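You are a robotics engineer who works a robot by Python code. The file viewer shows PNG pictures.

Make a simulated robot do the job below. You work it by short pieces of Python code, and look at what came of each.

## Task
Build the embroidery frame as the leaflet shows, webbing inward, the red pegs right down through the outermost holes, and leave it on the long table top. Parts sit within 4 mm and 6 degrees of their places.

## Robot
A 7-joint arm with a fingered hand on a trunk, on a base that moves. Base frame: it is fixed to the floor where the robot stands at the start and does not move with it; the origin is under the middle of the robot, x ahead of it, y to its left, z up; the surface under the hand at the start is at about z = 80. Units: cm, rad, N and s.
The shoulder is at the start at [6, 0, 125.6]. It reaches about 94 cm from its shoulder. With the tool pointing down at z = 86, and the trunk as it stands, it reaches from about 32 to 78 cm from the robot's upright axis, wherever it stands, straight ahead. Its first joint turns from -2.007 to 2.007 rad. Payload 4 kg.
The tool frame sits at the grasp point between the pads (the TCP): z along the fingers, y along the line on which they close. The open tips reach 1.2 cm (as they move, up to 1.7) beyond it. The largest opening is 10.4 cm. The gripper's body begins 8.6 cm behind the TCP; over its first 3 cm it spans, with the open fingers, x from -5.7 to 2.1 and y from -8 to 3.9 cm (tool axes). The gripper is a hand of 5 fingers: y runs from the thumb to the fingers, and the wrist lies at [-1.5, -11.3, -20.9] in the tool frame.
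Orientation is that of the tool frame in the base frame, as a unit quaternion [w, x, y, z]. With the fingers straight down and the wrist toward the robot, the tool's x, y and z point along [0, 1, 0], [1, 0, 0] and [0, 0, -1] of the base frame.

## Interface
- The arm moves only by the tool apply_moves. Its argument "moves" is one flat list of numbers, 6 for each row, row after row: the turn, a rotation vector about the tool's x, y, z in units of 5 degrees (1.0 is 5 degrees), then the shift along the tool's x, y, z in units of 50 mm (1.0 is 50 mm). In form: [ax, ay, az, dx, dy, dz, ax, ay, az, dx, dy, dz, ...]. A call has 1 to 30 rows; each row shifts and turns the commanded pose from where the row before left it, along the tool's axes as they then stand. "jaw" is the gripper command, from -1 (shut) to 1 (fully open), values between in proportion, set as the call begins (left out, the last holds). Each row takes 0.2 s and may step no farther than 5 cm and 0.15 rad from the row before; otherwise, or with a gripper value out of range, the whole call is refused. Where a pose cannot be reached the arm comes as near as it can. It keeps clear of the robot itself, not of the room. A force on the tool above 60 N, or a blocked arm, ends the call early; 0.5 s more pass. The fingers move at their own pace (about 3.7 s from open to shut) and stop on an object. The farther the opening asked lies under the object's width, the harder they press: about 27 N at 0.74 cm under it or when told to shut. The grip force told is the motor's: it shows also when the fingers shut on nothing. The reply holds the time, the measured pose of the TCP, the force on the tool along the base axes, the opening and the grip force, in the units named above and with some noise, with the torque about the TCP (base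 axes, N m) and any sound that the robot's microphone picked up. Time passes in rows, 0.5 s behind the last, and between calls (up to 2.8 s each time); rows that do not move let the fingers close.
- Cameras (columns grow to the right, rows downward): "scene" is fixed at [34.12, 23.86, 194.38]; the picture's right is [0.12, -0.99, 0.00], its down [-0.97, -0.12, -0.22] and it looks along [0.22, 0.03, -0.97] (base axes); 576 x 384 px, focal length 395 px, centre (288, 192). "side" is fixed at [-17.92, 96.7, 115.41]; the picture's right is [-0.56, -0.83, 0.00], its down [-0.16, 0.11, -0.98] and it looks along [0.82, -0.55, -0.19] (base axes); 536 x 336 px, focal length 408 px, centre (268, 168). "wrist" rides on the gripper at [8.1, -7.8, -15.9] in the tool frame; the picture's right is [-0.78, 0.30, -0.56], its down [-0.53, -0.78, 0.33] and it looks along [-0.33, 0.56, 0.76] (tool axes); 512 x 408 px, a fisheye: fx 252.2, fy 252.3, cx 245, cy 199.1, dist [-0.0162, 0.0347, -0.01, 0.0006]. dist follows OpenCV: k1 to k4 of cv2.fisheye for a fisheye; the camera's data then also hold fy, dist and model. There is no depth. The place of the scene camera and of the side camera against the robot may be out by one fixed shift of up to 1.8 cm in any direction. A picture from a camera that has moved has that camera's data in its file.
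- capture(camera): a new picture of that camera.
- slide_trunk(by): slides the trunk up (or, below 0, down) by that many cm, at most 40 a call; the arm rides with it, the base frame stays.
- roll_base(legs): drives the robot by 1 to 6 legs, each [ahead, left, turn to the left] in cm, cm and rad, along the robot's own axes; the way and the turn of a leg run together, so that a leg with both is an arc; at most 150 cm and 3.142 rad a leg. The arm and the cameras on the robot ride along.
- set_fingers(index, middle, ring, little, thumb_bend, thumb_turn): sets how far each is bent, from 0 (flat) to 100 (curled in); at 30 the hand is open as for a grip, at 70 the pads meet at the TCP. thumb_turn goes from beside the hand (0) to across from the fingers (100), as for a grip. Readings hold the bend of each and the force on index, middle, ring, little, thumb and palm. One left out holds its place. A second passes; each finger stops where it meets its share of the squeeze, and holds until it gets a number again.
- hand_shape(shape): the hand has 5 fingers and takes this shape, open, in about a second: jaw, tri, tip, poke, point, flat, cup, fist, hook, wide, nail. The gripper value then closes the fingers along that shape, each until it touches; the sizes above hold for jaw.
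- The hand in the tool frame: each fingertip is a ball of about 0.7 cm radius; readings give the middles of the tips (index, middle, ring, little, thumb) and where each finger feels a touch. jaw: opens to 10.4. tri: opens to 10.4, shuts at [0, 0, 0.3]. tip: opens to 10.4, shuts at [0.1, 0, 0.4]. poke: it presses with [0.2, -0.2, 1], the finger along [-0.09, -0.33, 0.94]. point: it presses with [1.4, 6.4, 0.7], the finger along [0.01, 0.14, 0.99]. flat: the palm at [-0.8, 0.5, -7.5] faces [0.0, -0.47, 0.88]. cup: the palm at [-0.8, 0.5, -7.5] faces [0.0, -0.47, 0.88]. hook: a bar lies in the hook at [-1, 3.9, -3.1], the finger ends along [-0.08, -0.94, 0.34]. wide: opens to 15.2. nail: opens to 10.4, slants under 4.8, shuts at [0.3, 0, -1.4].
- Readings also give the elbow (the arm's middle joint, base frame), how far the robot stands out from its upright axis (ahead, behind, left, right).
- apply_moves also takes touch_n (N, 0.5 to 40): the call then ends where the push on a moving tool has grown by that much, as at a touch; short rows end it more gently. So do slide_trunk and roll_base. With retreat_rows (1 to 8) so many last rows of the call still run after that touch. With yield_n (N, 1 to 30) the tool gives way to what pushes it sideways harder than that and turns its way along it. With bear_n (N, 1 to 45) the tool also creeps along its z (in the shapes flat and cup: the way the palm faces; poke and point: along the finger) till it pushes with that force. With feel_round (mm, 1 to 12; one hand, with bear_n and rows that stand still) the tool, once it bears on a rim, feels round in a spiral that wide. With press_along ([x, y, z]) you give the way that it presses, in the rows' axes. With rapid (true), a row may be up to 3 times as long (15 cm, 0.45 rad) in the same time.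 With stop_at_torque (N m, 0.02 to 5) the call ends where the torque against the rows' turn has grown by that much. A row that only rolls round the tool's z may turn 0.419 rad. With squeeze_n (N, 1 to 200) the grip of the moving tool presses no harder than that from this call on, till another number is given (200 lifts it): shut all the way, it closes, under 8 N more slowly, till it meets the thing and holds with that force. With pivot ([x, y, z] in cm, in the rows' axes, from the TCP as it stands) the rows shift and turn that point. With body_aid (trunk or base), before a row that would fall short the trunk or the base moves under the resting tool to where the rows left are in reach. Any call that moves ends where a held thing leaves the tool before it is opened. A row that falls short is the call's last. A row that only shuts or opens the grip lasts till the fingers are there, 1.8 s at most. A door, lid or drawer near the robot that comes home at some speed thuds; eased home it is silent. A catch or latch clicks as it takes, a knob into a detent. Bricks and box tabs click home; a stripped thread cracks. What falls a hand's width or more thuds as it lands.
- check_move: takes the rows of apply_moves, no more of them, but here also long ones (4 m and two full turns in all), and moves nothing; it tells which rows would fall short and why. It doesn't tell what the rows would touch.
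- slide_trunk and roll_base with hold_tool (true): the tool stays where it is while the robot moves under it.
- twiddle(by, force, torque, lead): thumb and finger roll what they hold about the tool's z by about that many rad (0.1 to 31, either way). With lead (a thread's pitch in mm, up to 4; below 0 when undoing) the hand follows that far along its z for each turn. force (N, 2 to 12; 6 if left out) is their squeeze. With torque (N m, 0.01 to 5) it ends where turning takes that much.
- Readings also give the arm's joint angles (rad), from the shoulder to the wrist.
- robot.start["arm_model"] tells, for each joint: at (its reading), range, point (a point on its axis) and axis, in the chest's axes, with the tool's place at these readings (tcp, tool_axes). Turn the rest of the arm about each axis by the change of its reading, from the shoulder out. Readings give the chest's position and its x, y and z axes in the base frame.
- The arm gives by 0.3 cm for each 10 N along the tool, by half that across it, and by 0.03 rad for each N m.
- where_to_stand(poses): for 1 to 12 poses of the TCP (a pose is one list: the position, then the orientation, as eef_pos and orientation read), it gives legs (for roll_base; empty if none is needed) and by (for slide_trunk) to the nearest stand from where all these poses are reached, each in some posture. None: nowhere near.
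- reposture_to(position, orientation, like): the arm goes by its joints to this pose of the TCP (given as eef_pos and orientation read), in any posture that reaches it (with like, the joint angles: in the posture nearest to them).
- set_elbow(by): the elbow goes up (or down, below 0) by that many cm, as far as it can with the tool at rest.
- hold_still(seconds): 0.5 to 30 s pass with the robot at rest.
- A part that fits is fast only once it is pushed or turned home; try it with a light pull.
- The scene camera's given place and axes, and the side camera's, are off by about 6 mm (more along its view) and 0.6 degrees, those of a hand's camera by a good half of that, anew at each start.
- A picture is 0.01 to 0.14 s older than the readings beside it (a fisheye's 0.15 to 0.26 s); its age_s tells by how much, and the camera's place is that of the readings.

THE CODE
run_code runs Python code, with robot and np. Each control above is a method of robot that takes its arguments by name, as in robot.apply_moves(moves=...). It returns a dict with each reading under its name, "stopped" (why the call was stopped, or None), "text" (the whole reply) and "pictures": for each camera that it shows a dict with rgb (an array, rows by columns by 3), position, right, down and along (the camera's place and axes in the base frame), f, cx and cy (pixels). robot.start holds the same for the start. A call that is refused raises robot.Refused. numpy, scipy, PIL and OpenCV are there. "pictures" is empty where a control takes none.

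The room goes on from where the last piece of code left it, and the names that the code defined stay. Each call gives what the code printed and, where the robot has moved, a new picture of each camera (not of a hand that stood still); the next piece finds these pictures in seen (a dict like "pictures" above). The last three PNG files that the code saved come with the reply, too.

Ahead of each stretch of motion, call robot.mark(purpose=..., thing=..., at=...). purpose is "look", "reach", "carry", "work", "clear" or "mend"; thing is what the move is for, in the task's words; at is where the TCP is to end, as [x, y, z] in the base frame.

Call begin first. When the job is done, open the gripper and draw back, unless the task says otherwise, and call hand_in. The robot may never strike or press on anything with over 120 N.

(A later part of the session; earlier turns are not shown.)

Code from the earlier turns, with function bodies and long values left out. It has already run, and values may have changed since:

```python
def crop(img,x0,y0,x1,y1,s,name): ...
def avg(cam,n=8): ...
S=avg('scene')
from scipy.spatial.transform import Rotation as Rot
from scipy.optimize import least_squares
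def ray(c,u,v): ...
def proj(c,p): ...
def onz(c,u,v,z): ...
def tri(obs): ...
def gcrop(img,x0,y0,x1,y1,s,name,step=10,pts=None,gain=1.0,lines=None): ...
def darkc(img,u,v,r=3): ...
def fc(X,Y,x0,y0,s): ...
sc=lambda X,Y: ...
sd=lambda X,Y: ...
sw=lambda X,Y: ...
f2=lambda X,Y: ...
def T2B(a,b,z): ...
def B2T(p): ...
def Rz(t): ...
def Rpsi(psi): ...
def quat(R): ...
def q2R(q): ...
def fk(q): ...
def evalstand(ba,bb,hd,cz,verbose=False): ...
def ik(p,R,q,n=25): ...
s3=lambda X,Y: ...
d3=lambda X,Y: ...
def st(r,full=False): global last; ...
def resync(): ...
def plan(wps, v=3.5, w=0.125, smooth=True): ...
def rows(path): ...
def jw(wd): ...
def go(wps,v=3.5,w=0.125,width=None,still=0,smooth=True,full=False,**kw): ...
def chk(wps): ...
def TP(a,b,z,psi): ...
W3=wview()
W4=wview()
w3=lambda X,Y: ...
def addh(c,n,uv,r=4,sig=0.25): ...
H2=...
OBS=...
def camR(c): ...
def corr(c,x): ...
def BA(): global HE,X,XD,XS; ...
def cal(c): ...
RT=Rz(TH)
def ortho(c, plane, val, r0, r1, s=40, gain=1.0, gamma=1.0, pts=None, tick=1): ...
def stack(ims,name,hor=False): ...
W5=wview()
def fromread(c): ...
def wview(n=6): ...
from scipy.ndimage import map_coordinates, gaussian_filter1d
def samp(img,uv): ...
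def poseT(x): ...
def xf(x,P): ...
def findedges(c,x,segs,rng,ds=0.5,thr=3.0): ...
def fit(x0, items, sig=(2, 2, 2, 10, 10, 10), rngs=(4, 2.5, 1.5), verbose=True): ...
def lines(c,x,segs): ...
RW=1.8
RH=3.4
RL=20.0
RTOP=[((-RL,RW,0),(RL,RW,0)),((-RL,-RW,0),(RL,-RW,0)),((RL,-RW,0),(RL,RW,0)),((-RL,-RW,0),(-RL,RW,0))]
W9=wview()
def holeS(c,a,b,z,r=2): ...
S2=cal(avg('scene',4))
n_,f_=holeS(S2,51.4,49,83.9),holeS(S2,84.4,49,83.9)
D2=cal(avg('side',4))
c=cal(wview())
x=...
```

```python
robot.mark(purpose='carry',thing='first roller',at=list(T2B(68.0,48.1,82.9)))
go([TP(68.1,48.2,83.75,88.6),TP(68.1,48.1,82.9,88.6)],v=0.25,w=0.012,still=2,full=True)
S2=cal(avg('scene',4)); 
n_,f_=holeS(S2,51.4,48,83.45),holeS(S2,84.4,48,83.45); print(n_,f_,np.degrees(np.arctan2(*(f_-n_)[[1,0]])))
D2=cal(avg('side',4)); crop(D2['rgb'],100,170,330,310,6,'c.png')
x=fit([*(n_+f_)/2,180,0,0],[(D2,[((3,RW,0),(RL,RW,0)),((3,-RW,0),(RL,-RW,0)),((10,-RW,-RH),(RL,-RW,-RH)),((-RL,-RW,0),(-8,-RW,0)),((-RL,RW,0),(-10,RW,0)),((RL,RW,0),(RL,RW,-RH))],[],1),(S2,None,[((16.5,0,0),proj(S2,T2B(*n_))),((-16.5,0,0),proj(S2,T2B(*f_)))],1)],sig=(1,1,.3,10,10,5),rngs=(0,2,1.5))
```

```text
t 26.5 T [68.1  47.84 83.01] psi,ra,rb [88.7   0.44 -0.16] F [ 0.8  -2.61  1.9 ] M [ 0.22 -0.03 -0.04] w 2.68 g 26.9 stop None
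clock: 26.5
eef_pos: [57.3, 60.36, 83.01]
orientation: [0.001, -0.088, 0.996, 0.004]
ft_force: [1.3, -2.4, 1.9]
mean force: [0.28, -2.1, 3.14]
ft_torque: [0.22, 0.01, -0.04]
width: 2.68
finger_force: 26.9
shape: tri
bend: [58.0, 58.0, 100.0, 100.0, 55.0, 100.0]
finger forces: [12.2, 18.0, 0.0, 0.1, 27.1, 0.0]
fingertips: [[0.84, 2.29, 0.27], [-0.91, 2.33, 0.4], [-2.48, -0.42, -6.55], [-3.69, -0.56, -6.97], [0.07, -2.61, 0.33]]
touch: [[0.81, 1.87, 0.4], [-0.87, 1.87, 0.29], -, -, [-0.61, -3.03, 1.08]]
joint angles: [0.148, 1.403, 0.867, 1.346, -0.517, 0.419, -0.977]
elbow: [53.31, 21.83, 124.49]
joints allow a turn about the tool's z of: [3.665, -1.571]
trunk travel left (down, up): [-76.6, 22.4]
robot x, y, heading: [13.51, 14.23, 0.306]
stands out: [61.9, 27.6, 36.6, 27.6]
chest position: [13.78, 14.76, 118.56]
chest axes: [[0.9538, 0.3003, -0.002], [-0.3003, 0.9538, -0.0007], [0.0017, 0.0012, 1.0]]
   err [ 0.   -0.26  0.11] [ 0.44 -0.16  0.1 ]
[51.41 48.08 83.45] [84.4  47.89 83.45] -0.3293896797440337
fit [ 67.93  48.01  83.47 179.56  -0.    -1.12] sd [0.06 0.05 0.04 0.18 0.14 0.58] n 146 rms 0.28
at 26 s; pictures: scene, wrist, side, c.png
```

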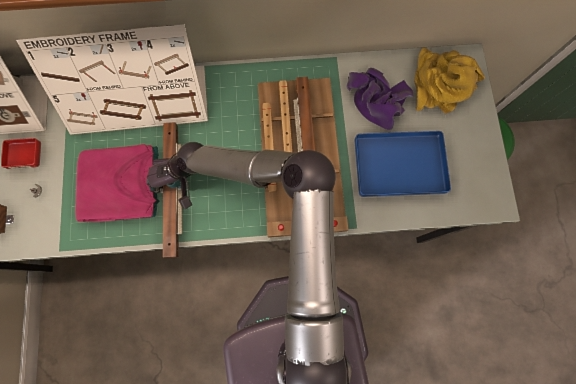

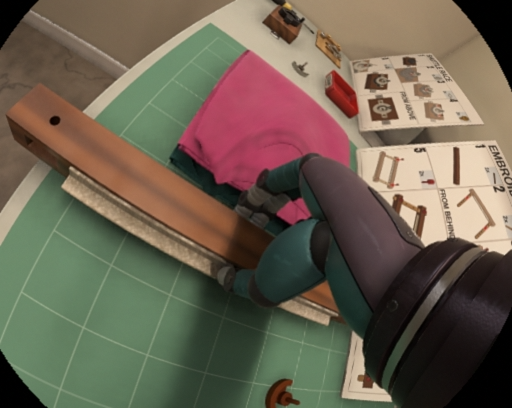

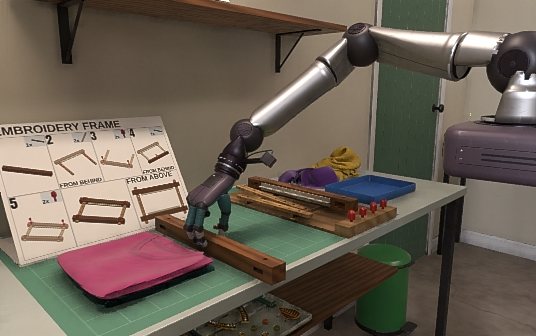

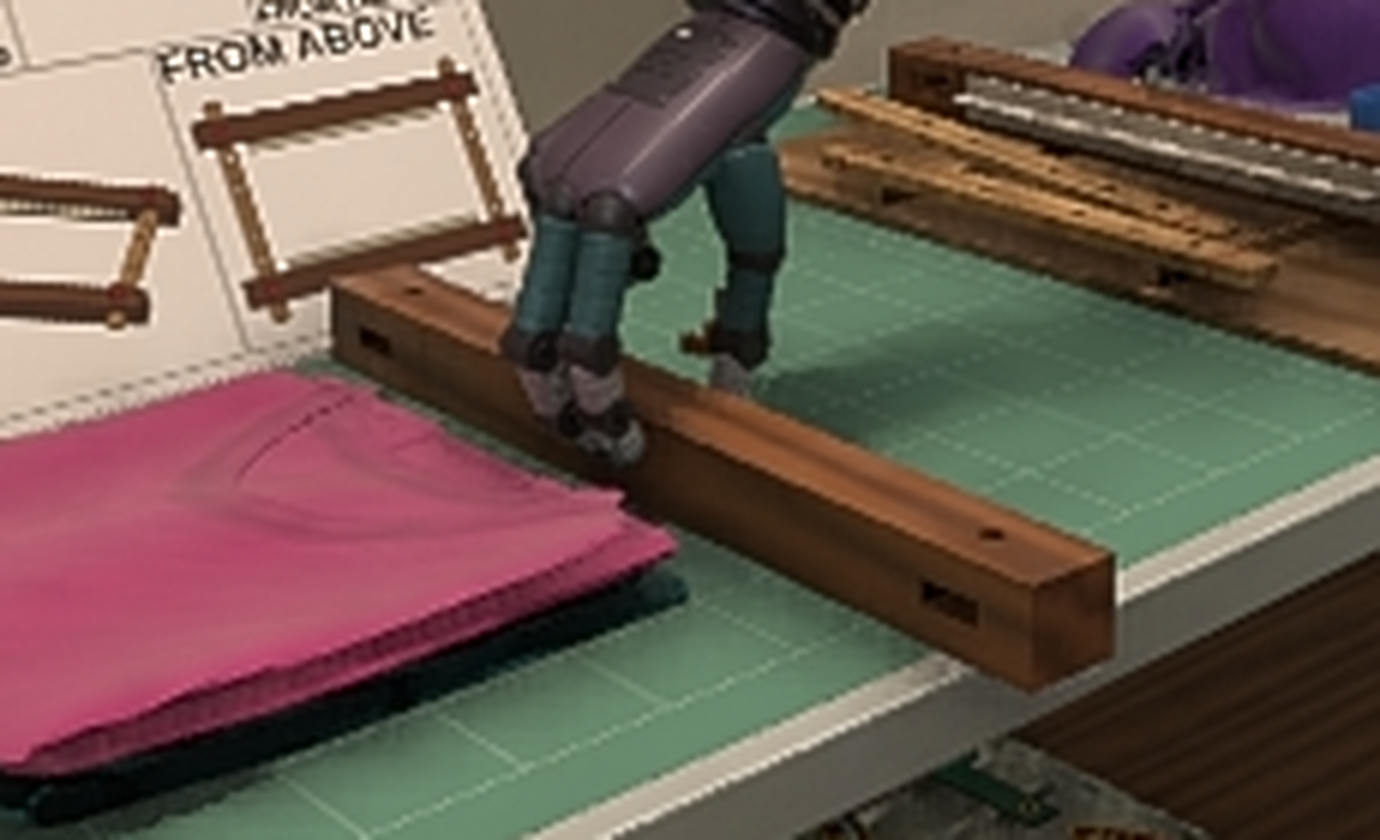

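```python
chk([TP(68.1,48,88,88.6),TP(76.1,18.5,87,90),TP(76.1,18.5,82.5,90),TP(85.3,13,82,90)])
robot.mark(purpose='clear',thing='first roller',at=list(T2B(68.1,47.8,87)))
go([],still=3,width=4.1)
go([TP(68.1,47.9,85.5,88.6)],v=1)
Wa=wview(); crop(Wa['rgb'],0,0,512,408,2,'b.png')
robot.mark(purpose='reach',thing='first slat',at=list(T2B(76.1,18.45,82.5)))
go([TP(69,44,88.5,89),TP(75.5,21,88,90),TP(76.2,18.55,85,90.2)],width=3.6,full=True)
Wb=wview(); crop(Wb['rgb'],0,0,512,408,3,'a.png')
S2=cal(avg('scene',4)); 
n_,f_=holeS(S2,51.4,48,83.45),holeS(S2,84.4,48,83.45); print(n_,f_,np.degrees(np.arctan2(*(f_-n_)[[1,0]])))
```

```text
every row is in reach
fingertips at the last pose, as now bent (base frame): [[79.7, 31.6, 81.7], [81.4, 31.9, 81.6], [83.5, 29.6, 88.6], [84.7, 29.6, 89.0], [81.5, 26.9, 81.7]]
t 28.9 T [67.97 47.98 83.01] psi,ra,rb [88.81  0.46 -0.05] F [ 0.49 -0.61 -0.1 ] M [0.01 0.03 0.02] w 4.41 g 0.1 stop None
   err [-0.13 -0.12  0.11] [ 0.46 -0.05  0.21]
t 30.3 T [67.86 47.78 85.44] psi,ra,rb [88.81 -0.1   0.13] F [0.55 0.2  0.  ] M [-0.02 -0.01  0.01] w 4.23 g 0.0 stop None
   err [-0.24 -0.12 -0.06] [-0.1   0.13  0.21]
t 33.7 T [75.95 18.35 85.11] psi,ra,rb [90.19  0.    0.  ] F [-0.85 -1.16  0.1 ] M [-0.01 -0.03 -0.01] w 3.42 g 0.0 stop None
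clock: 33.7
eef_pos: [70.82, 33.0, 85.11]
orientation: [0.0, -0.101, 0.995, 0.0]
ft_force: [-0.6, -1.3, 0.1]
ft_torque: [0.0, -0.03, -0.01]
width: 3.42
finger_force: 0.0
shape: tri
bend: [56.0, 56.0, 95.0, 96.0, 56.0, 100.0]
finger forces: [0.1, 0.0, 0.0, 0.1, 0.1, 0.1]
fingertips: [[0.74, 2.49, 0.47], [-0.88, 2.55, 0.43], [-2.44, -0.71, -5.42], [-3.57, -0.77, -6.17], [0.04, -2.57, 0.35]]
joint angles: [0.728, 1.45, 0.997, 1.251, -0.494, 0.878, -1.497]
elbow: [51.29, 2.0, 122.71]
joints allow a turn about the tool's z of: [4.712, -1.92]
trunk travel left (down, up): [-76.6, 22.4]
robot x, y, heading: [13.51, 14.24, 0.306]
stands out: [66.6, 27.6, 27.6, 31.2]
chest position: [13.78, 14.6, 118.62]
chest axes: [[0.9538, 0.3005, -0.0019], [-0.3005, 0.9538, 0.0002], [0.0019, 0.0004, 1.0]]
   err [-0.25 -0.2   0.11] [ 0.    0.   -0.01]
[51.32 48.12 83.45] [84.2  47.76 83.45] -0.6240114015980552
at 34 s; pictures: scene, wrist, side, b.png, a.png
```

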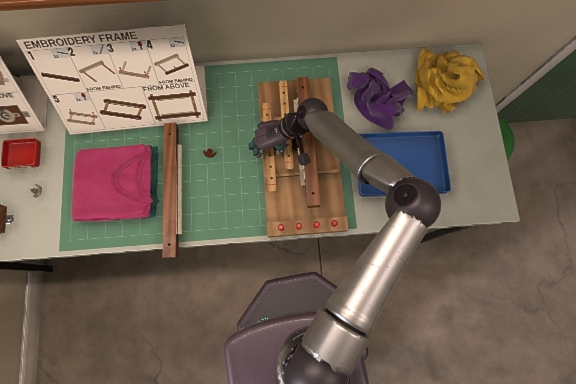

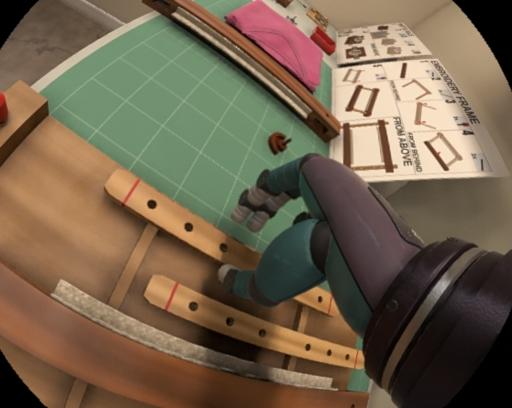

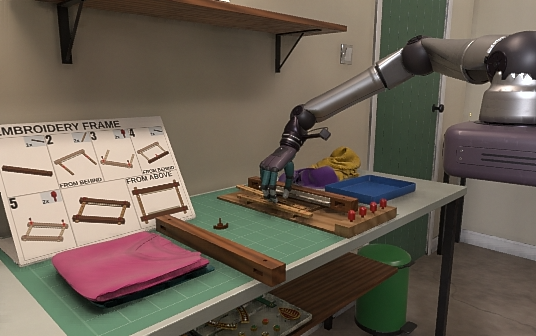

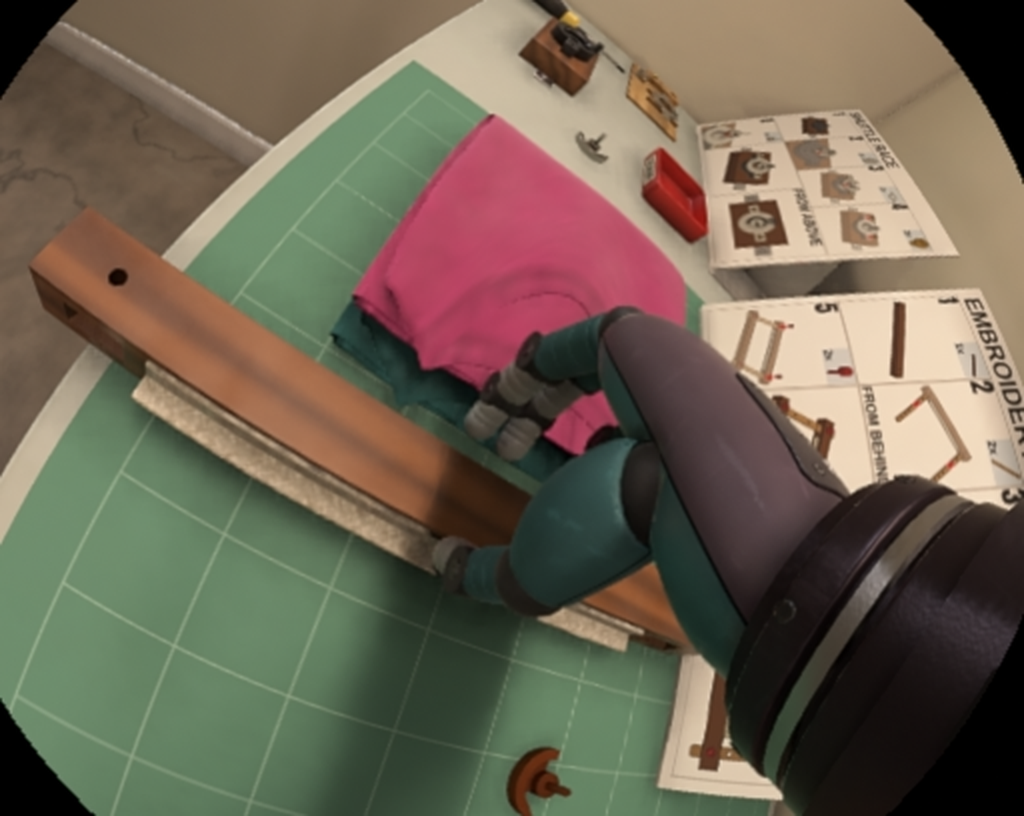

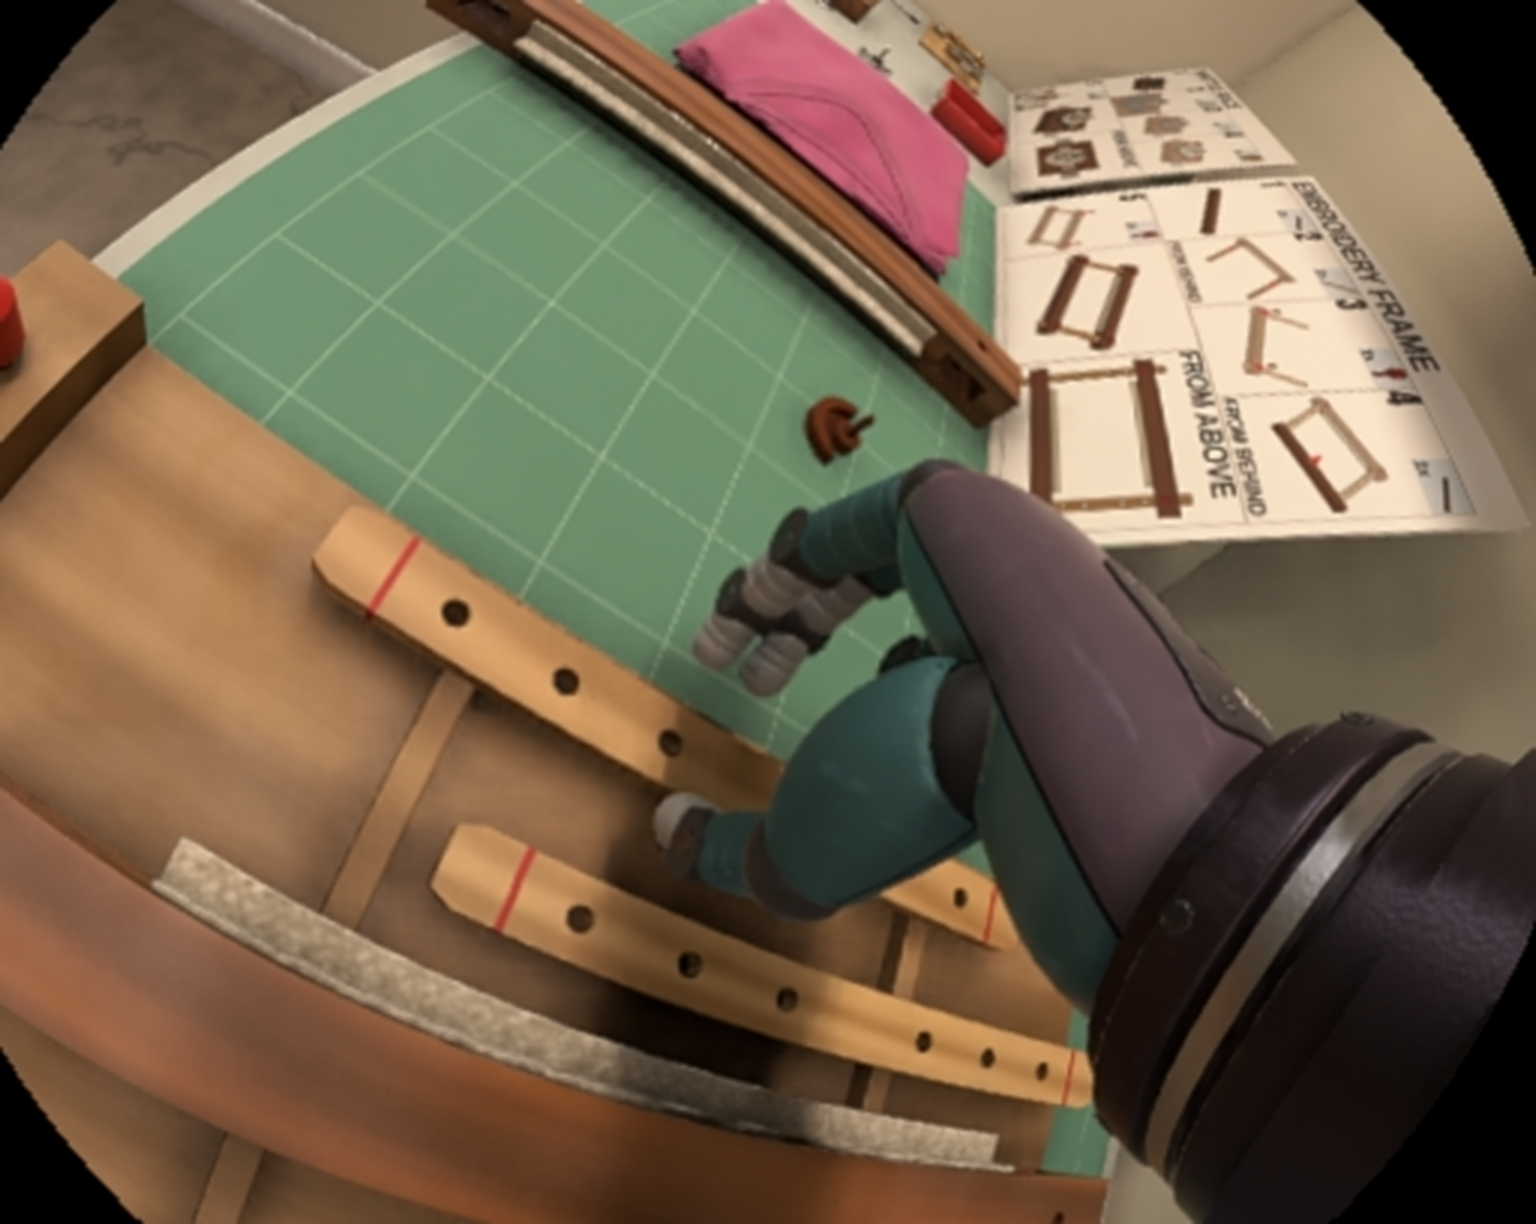

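```python
def holefit(c,pT,R=np.eye(3),r0=0.39,verbose=False):
    # pT: table coords guess on the hole's plane; R: base-frame axes of that plane
    p=T2B(*pT); ang=np.linspace(0,2*np.pi,32,endpoint=False); dirs=np.stack([np.cos(ang),np.sin(ang),0*ang],1); rr=np.linspace(0.15,0.7,56)
    for it in range(3):
        uv=proj(c,p+(dirs@R.T)[:,None]*rr[None,:,None]); pr=samp(c['rgb'],uv)[...,0]
        g=gaussian_filter1d(pr,3,axis=1,order=1); j=g.argmax(1); wt=g.max(1)/g.max(); Q=dirs[:,:2]*rr[j][:,None]
        s=least_squares(lambda x:np.r_[(np.linalg.norm(Q-x[:2],axis=1)-x[2])*np.sqrt(np.clip(wt,0,1)),0.3*(x[2]-r0)],[0,0,r0],loss='soft_l1',f_scale=0.015)
        p=p+R@np.r_[s.x[:2],0]
    if verbose: print('hole',B2T(p),'r',round(s.x[2],3),'res',np.abs(s.fun).mean().round(3))
    return proj(c,p)
def holeuv(c,uv,z,verbose=False): return holefit(c,B2T(onz(c,*uv,z)),verbose=verbose)
for k,p in dict(a6=(455,612),a5=(565,681),a4=(670,742),a1=(960,897),b6=(580,918),b5=(690,964),b4=(787,998),b3=(924,1041),b2=(987,1057),b1=(1042,1071)).items():
    OBS.append((Wb,k,holeuv(cal(Wb),w3(*p),X[k][2],True),0.25))
for i,(c,n,uv,s) in enumerate(OBS):
    if any(c is v for v in (W3,W4,W5)) and n in H2:
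        u2=holeuv(cal(c),uv,X[n][2])
        if np.linalg.norm(u2-uv)<1: OBS[i]=(c,n,u2,s)
BA()
for k in X: print(k,B2T(X[k]))
SH=[10,6.5,3,-3,-6.5,-10]; SW=1.2; ST=0.8
STOP=[((-13.3,SW,0),(13.3,SW,0)),((-13.3,-SW,0),(13.3,-SW,0)),((14,-.9,0),(14,.9,0)),((-14,-.9,0),(-14,.9,0))]
c=cal(Wb); ob={n:uv for cc,n,uv,s in OBS if cc is Wb}
x=fit([78.6,18.45,82.5,0,0,0],[(c,None,[((SH[i],0,0),ob['a%d'%(i+1)]) for i in range(6) if 'a%d'%(i+1) in ob],1)],sig=(2,2,2,5,5,.1),rngs=(0,))
x=fit([85.3,12.95,82.3,0,-3.7,0],[(c,None,[((SH[i],0,0),ob['b%d'%(i+1)]) for i in range(6)],1)],sig=(2,2,2,5,5,.1),rngs=(0,))
stack([ortho(c,'b',46.0,(78,91),(79,85),80,1.8),ortho(c,'b',46.3,(46,59),(79,85),80,1.8),ortho(c,'b',17.25,(62,75),(80.5,84),80,1.3)],'a.png')
```

```text
hole [68.68 18.35 82.65] r 0.379 res 0.008
hole [72.23 18.42 82.55] r 0.38 res 0.008
hole [75.73 18.43 82.56] r 0.383 res 0.01
hole [88.95 18.56 82.44] r 0.361 res 0.013
hole [75.49 12.87 81.72] r 0.393 res 0.009
hole [79.04 12.87 81.93] r 0.395 res 0.007
hole [82.59 12.9  82.13] r 0.401 res 0.013
hole [88.66 12.9  82.52] r 0.387 res 0.017
hole [92.14 12.91 82.82] r 0.387 res 0.019
hole [95.72 12.94 83.03] r 0.392 res 0.016
rms 0.16 max 0.51 matNR
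rms 0.14 max 0.5 p3
rms 0.19 max 0.44 r2n
rms 0.16 max 0.4 matNR
rms 0.14 max 0.63 matFR
rms 0.14 max 0.39 matFR
rms 0.13 max 0.43 r1f
rms 0.07 max 0.17 r1n
rms 0.08 max 0.24 a1
tip [-0.05 -0.89]
tip [-0.44 -0.57]
tip [-1.28  0.57]
tip [ 1.16 -0.76]
HE [ 0.05  0.01 -0.04] [-0.18  0.05  0.26] sd [0.07 0.06 0.1 ] [0.13 0.09 0.15] S [0.79 0.19 0.56] [0.27 0.05 0.02] D [0.22 0.84 1.15] [-0.17  0.17  0.09]
v [-0.05  0.06 -0.14] [0.07 0.02 0.02]
v [0.01 0.02 0.03] [-0.05  0.04  0.03]
v [-0.16 -0.05  0.07] [ 0.07 -0.06  0.1 ]
v [ 0.09  0.04 -0.01] [ 0.05  0.02 -0.52]
v [ 0.02  0.04 -0.05] [-0.1   0.01 -0.02]
v [ 0.   -0.02 -0.1 ] [-0.   -0.   -0.01]
v [-0.02 -0.    0.03] [-0.   -0.02  0.06]
pt sd [0.06 0.06 0.13]
a1 [88.66 18.42 82.57]
a2 [85.18 18.42 82.56]
a3 [81.66 18.41 82.6 ]
a4 [75.69 18.41 82.61]
a5 [72.2  18.4  82.64]
a6 [68.71 18.37 82.67]
b1 [95.34 12.88 83.12]
b2 [91.81 12.87 82.93]
b3 [88.35 12.88 82.66]
b4 [82.39 12.89 82.27]
b5 [78.91 12.89 82.05]
b6 [75.42 12.9  81.8 ]
leafBR [89.25 36.84 80.18]
matFR [108.    -5.08  80.12]
matNR [52.52 -5.25 80.07]
p0 [53.81 16.65 85.46]
p1 [53.82 11.71 85.39]
p2 [53.86  6.76 85.38]
p3 [53.88  1.81 85.28]
r1f [95.49  7.03 85.36]
r1n [62.69  6.96 85.21]
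r2f [95.13  0.31 85.19]
r2n [62.25  0.25 85.21]
rackFL [100.65  20.64  80.63]
fit [78.73 18.43 82.61  0.21  0.16  0.  ] sd [0.02 0.03 0.07 0.17 0.33 0.1 ] n 14 rms 0.19
fit [85.43 12.89 82.48  0.   -3.78  0.  ] sd [0.07 0.02 0.1  0.1  0.39 0.1 ] n 18 rms 0.29
at 34 s; pictures: a.png
```

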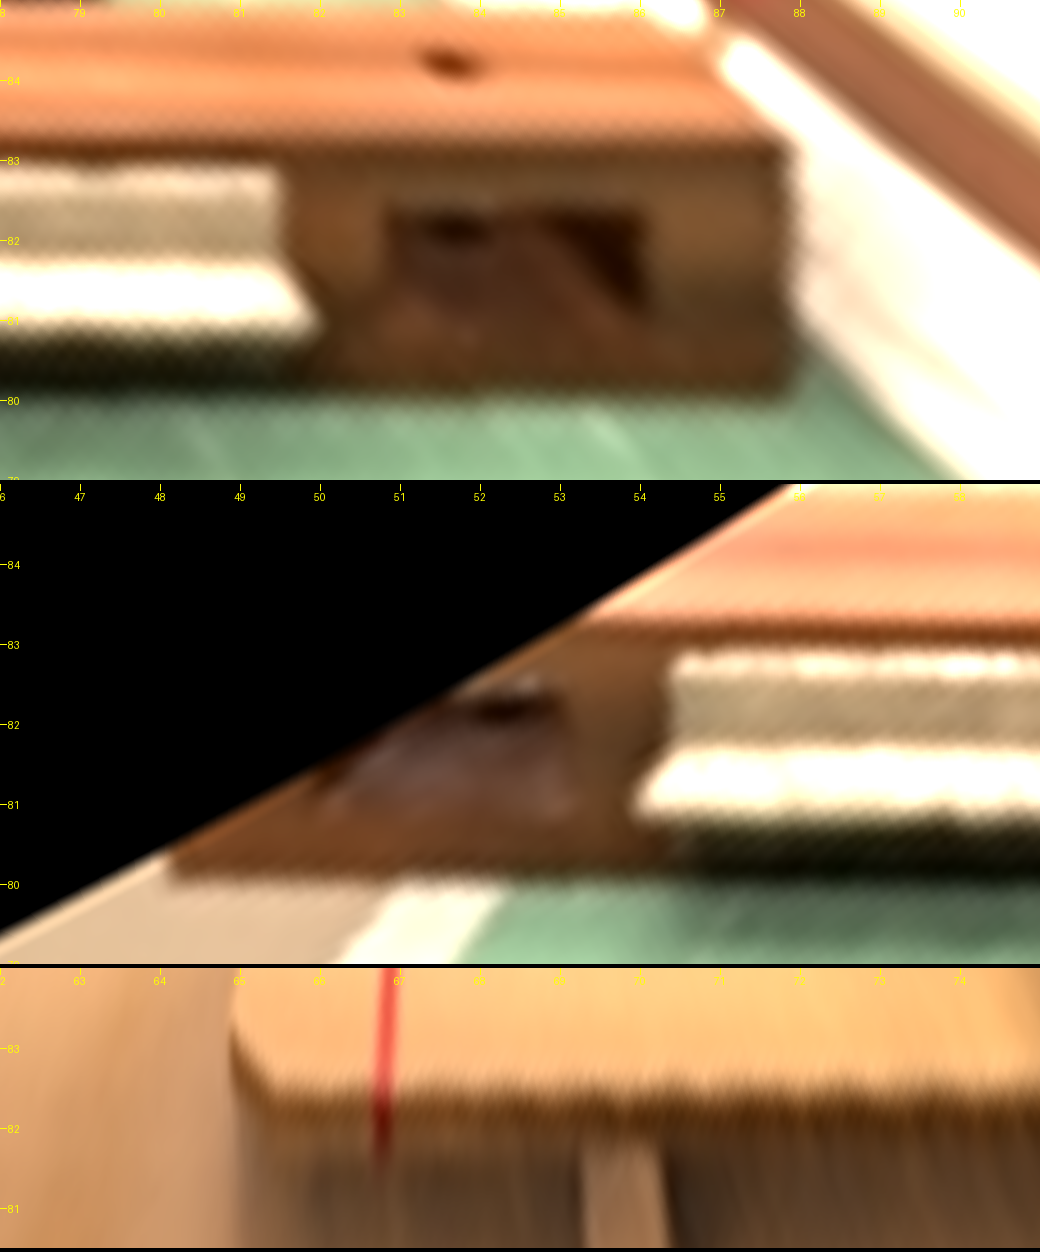

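```python
go([TP(76.4,18.62,82.55,90.2)],v=0.6)
go([],still=4,jaw=-1,squeeze_n=16,full=True)
def slatfit(c,x0,idx=(0,1,2),sig=(1,1,1,10,10,10),extra=[],segs=None):
    x=np.array(x0,float)
    if segs is None: segs=[((5,SW,0),(13.2,SW,0)),((5,-SW,0),(13.2,-SW,0)),STOP[2]]
    for it in range(2):
        pts=[]
        for i in idx:
            uv=proj(c,xf(x,(SH[i],0,0)))
            if it==0: uv=darkc(c['rgb'],*uv,10 if i<3 else 7)
            p,R=poseT(x); o,d=ray(c,*uv); P=o+d*((p-o)@R[:,2])/(d@R[:,2])
            pts.append(((SH[i],0,0),holefit(c,B2T(P),R)))
        x=fit(x0,[(c,None,pts,1)],sig=sig,rngs=(0,),verbose=False)
    return fit(x,[(c,segs,pts,1.5)]+extra,sig=sig,rngs=(2,1.5))
def inhand(x,r=None):
    r=r or last; p,R=poseT(x); Rt=q2R(r['orientation']); return Rt.T@(p-np.array(r['eef_pos'])),Rt.T@R
def predict(h,r=None):
    r=r or last; Rt=q2R(r['orientation']); return np.r_[B2T(np.array(r['eef_pos'])+Rt@h[0]),Rot.from_matrix(RT.T@Rt@h[1]).as_euler('ZYX',degrees=True)]
c=cal(wview()); x=slatfit(c,[78.7,18.42,82.6,180.2,0,0]); h=inhand(x)
gcrop(c['rgb'],60,100,380,380,4,'a.png',20,lines=lines(c,x,STOP))
robot.mark(purpose='carry',thing='first slat',at=list(T2B(51.3,34,82.1)))
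go([TP(76.4,18.8,85.5,90.2)],v=1,full=True)
c=cal(wview()); print(predict(h)); x=slatfit(c,predict(h)); h=inhand(x)
gcrop(c['rgb'],60,100,380,380,4,'b.png',20,lines=lines(c,x,STOP))
D2=cal(avg('side',6)); gcrop(D2['rgb'],220,160,340,230,11,'c.png',lines=lines(D2,x,STOP[1:]))
```

```text
t 35.3 T [76.18 18.62 82.57] psi,ra,rb [90.19  0.    0.  ] F [-0.29  0.06  0.3 ] M [-0.01 -0.03  0.04] w 3.42 g 0.0 stop None
   err [-0.22 -0.    0.02] [ 0.    0.   -0.01]
t 37.2 T [76.19 18.63 82.57] psi,ra,rb [90.19  0.    0.  ] F [ 0.53 -0.41  0.4 ] M [0.01 0.02 0.01] w 1.94 g 15.6 stop None
clock: 37.2
eef_pos: [71.0, 33.32, 82.57]
orientation: [0.0, -0.101, 0.995, 0.0]
ft_force: [0.6, -0.3, 0.4]
mean force: [0.02, 0.06, -0.09]
ft_torque: [0.01, 0.02, 0.01]
width: 1.94
finger_force: 15.6
shape: tri
bend: [63.0, 64.0, 100.0, 100.0, 61.0, 100.0]
finger forces: [7.4, 7.2, 0.0, 0.0, 14.6, 0.0]
fingertips: [[0.81, 1.61, 0.37], [-0.87, 1.55, 0.5], [-2.52, -0.7, -6.25], [-3.63, -0.71, -6.82], [0.0, -1.79, 0.36]]
touch: [[0.79, 1.08, 0.36], [-0.88, 1.1, 0.26], -, -, [-0.02, -1.32, 0.29]]
joint angles: [0.705, 1.503, 0.981, 1.206, -0.501, 0.866, -1.525]
elbow: [51.35, 2.43, 121.1]
joints allow a turn about the tool's z of: [1.92, -1.745]
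trunk travel left (down, up): [-76.6, 22.4]
robot x, y, heading: [13.51, 14.24, 0.306]
stands out: [66.9, 27.6, 27.6, 30.7]
chest position: [13.78, 14.6, 118.62]
chest axes: [[0.9538, 0.3005, -0.002], [-0.3005, 0.9538, 0.0002], [0.0019, 0.0004, 1.0]]
   err [-0.21  0.01  0.02] [ 0.    0.   -0.01]
fit [ 78.65  18.51  82.56 179.17   0.43  -0.87] sd [0.01 0.03 0.06 0.29 0.56 0.87] n 47 rms 0.18
t 38.6 T [76.45 18.86 85.54] psi,ra,rb [90.19  0.    0.  ] F [-0.35 -0.23 -0.1 ] M [ 0.    0.01 -0.02] w 1.94 g 15.5 stop None
clock: 38.6
eef_pos: [71.21, 33.6, 85.54]
orientation: [0.0, -0.101, 0.995, 0.0]
ft_force: [-0.3, -0.3, -0.1]
ft_torque: [0.0, 0.01, -0.02]
width: 1.94
finger_force: 15.5
shape: tri
bend: [63.0, 64.0, 100.0, 100.0, 61.0, 100.0]
finger forces: [7.4, 7.3, 0.0, 0.0, 14.7, 0.0]
fingertips: [[0.81, 1.61, 0.37], [-0.87, 1.55, 0.5], [-2.42, -0.41, -6.57], [-3.69, -0.65, -6.99], [0.0, -1.79, 0.36]]
touch: [[0.83, 1.03, 0.34], [-0.9, 1.2, 0.3], -, -, [0.02, -1.34, 0.29]]
joint angles: [0.712, 1.445, 0.995, 1.237, -0.483, 0.885, -1.496]
elbow: [51.2, 2.54, 123.16]
joints allow a turn about the tool's z of: [4.712, -1.92]
trunk travel left (down, up): [-76.6, 22.4]
robot x, y, heading: [13.51, 14.24, 0.306]
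stands out: [67.0, 27.6, 27.6, 30.8]
chest position: [13.78, 14.6, 118.62]
chest axes: [[0.9538, 0.3005, -0.002], [-0.3005, 0.9538, 0.0002], [0.002, 0.0005, 1.0]]
   err [0.05 0.06 0.04] [ 0.    0.   -0.01]
[ 78.91  18.74  85.53 179.17   0.43  -0.87]
fit [ 78.9   18.76  85.53 179.38   0.95  -0.48] sd [0.01 0.03 0.06 0.29 0.56 0.87] n 47 rms 0.29
at 39 s; pictures: scene, wrist, side, a.png, b.png, c.png
```

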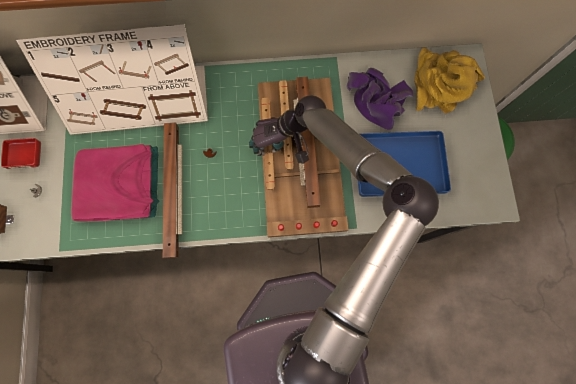

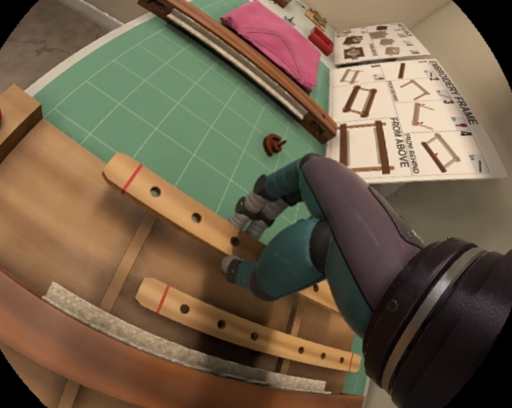

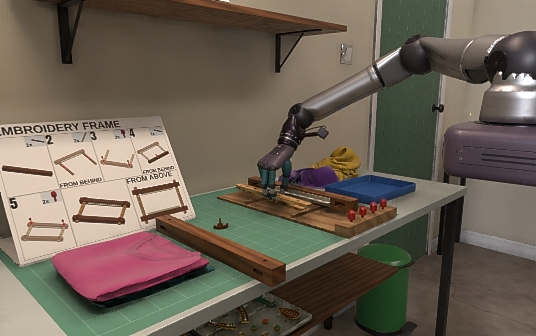

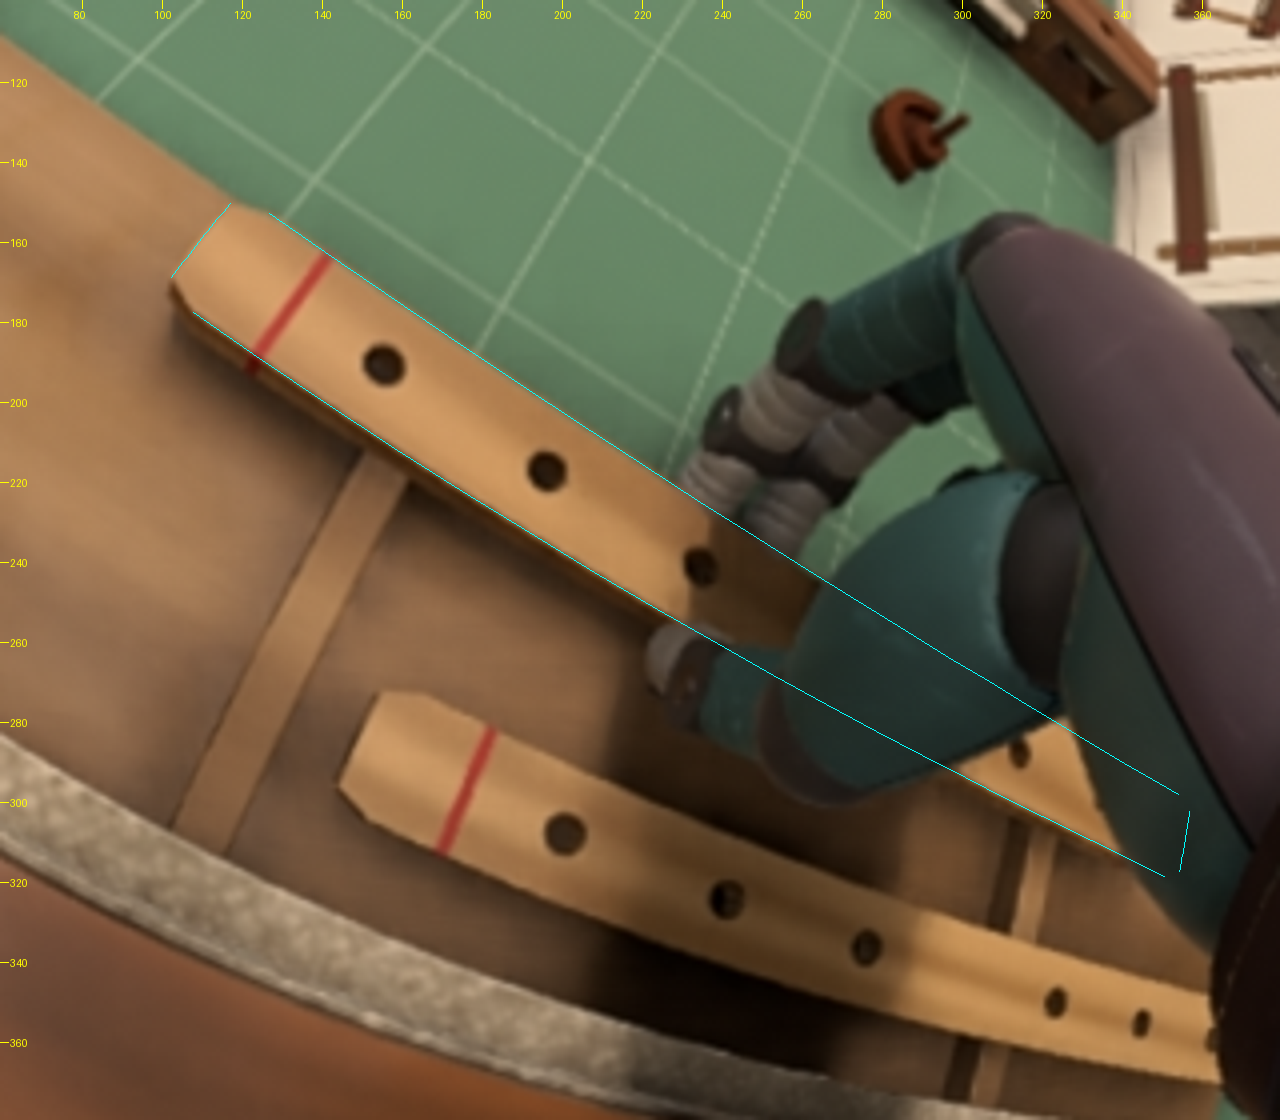

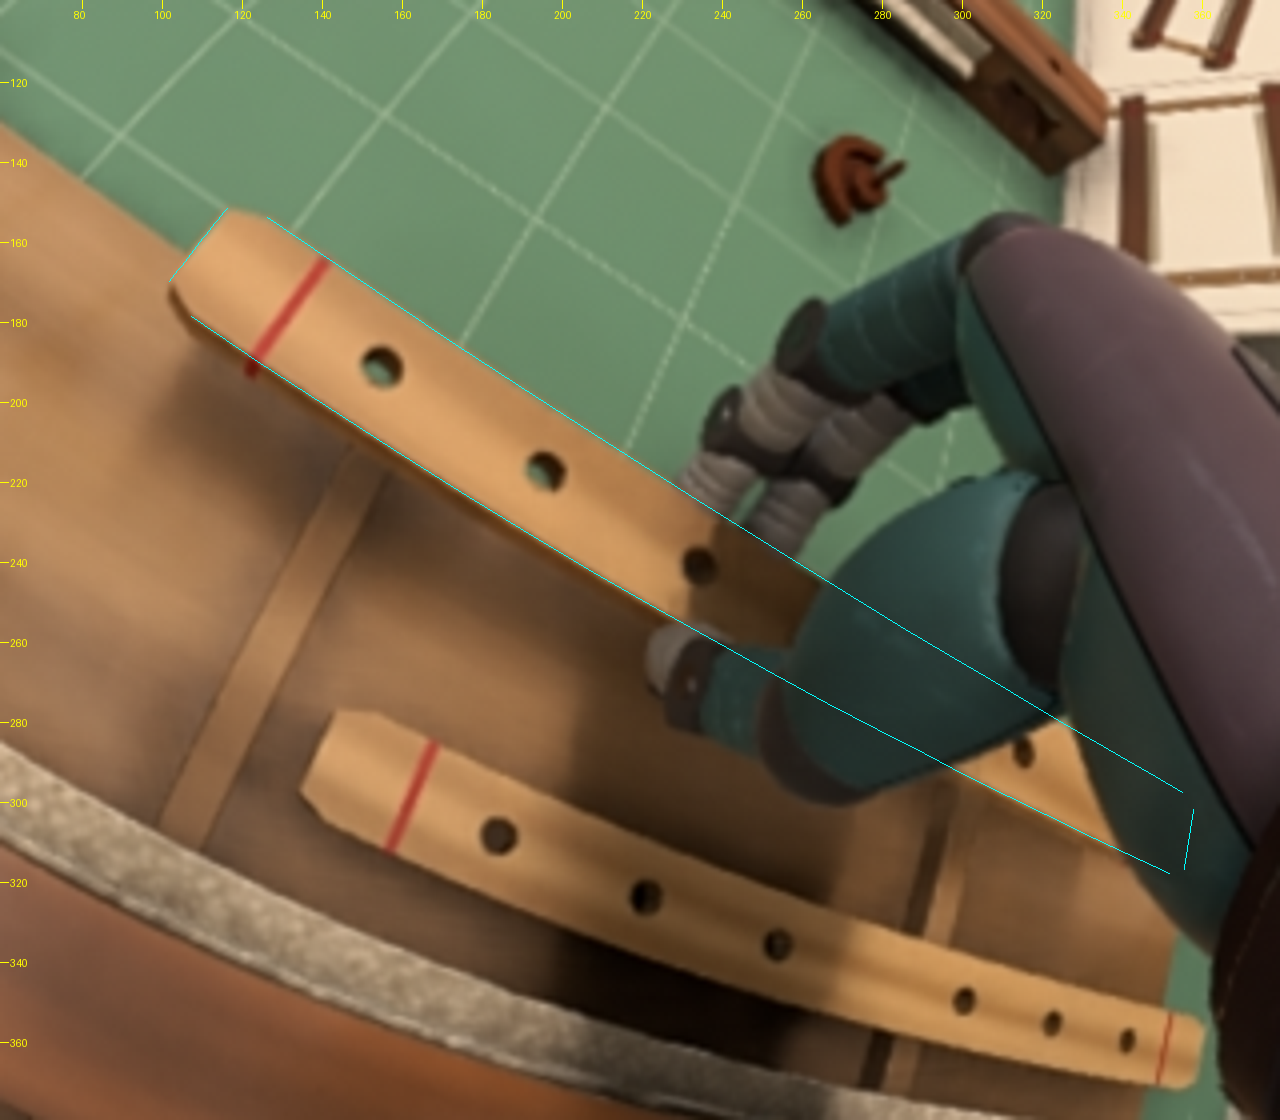

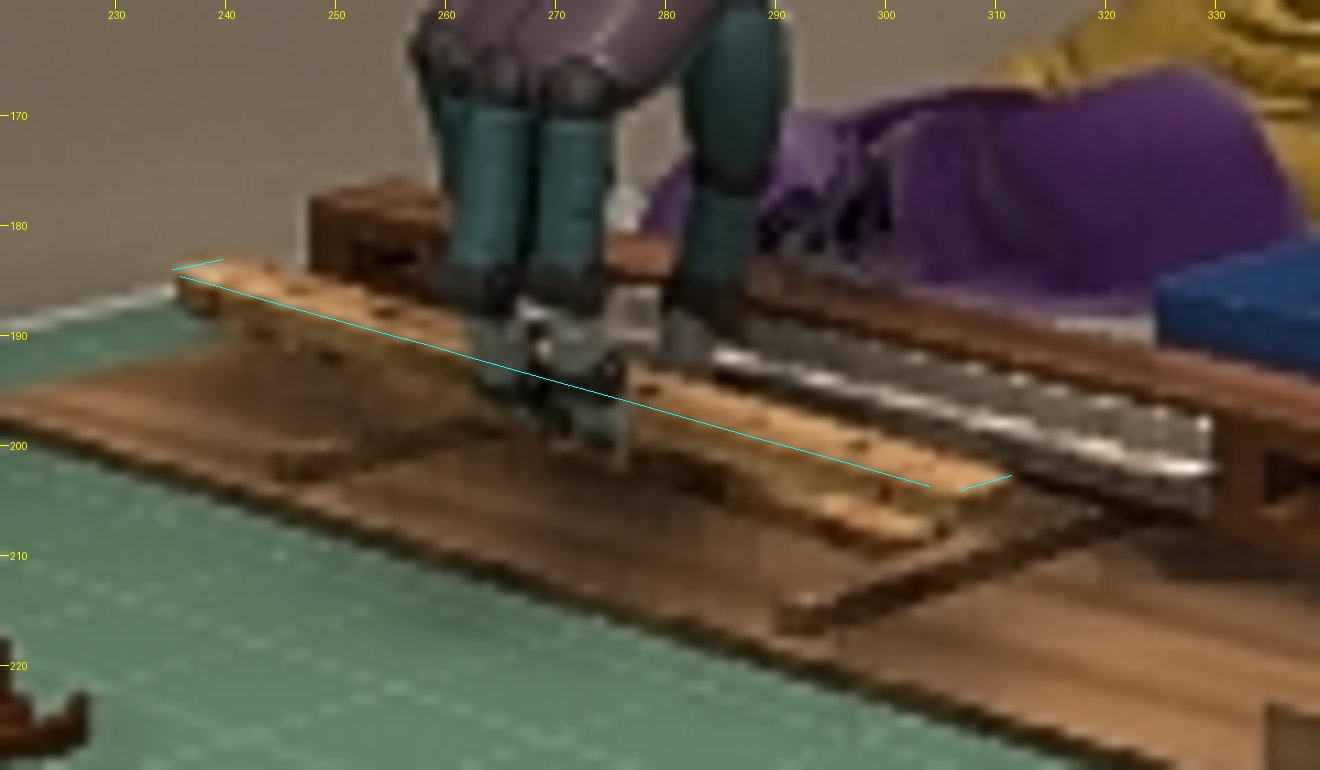

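```python
x=slatfit(c,x,idx=(0,1,2,5)); h=inhand(x)
def tcpfor(x,h): p,R=poseT(x); Rt=R@h[1].T; return p-Rt@h[0],Rt
def slat_at(tipT,yaw,pitch=0,roll=0,s=14):
    x=np.r_[0,0,0,yaw,pitch,roll]; R=poseT(x)[1]; x[:3]=np.array(tipT)-B2T(R@np.array([s,0,0])); return x
xt=slat_at([51.4,45.9,82.2],87.7)
p,R=tcpfor(xt,h); print(B2T(p))
go([TP(74,21,88.5,82),(p+T2B(1,0,5.5),Rz(0.05)@R)],v=3)
go([(p,R)],v=1.3,full=True)
c=cal(wview()); print(predict(h)); x=slatfit(c,predict(h),idx=(0,1,2,5)); h=inhand(x)
gcrop(c['rgb'],0,0,512,408,3,'a.png',20,lines=lines(c,x,STOP))
D2=cal(avg('side',6)); gcrop(D2['rgb'],240,200,380,300,9,'c.png',lines=lines(D2,x,STOP))
ortho(c,'z',80.05,(46,82),(18,58),28,tick=2).save('b.png')
```

```text
fit [ 78.87  18.6   85.77 177.44   4.28  -2.69] sd [0.01 0.04 0.04 0.23 0.22 1.06] n 46 rms 4.4
[51.09 34.35 82.15]
t 42.7 T [51.98 34.42 87.54] psi,ra,rb [3.44 4.12 3.13] F [ 0.18 -0.14 -0.1 ] M [0.03 0.01 0.02] w 1.9 g 15.7 stop None
   err [-0.11  0.08 -0.11] [-0.13  0.39  0.12]
t 44.4 T [50.99 34.32 82.22] psi,ra,rb [0.72 4.1  2.95] F [ 0.28  0.35 -0.8 ] M [ 0.01 -0.02 -0.01] w 1.93 g 15.9 stop None
clock: 44.4
eef_pos: [43.2, 43.72, 82.22]
orientation: [-0.044, 0.629, 0.777, 0.003]
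ft_force: [0.2, 0.4, -0.8]
ft_torque: [0.01, -0.02, -0.01]
width: 1.93
finger_force: 15.9
shape: tri
bend: [64.0, 65.0, 100.0, 100.0, 62.0, 100.0]
finger forces: [8.3, 6.4, 0.1, 0.0, 14.8, 0.0]
fingertips: [[0.77, 1.64, 0.33], [-0.92, 1.53, 0.33], [-2.42, -0.41, -6.57], [-3.69, -0.65, -6.99], [0.05, -1.82, 0.34]]
touch: [[0.74, 1.13, 0.43], [-0.94, 1.02, 0.28], -, -, [0.13, -1.3, 0.34]]
joint angles: [-0.246, 1.051, 0.429, 2.244, 0.744, -0.906, -0.225]
elbow: [45.06, 32.25, 135.97]
joints allow a turn about the tool's z of: [5.411, -1.396]
trunk travel left (down, up): [-76.6, 22.4]
robot x, y, heading: [13.51, 14.24, 0.306]
stands out: [43.3, 27.6, 27.6, 27.6]
chest position: [13.75, 14.72, 118.62]
chest axes: [[0.9538, 0.3005, -0.0014], [-0.3005, 0.9538, -0.0012], [0.001, 0.0016, 1.0]]
   err [-0.1  -0.03  0.07] [-0.27  0.42  0.29]
[50.75 31.88 82.29 87.99  0.29  0.41]
fit [51.01 31.91 81.74 90.17  0.82  1.89] sd [0.03 0.02 0.07 0.28 0.41 1.51] n 48 rms 7.33
at 44 s; pictures: scene, wrist, side, a.png, c.png, b.png
```

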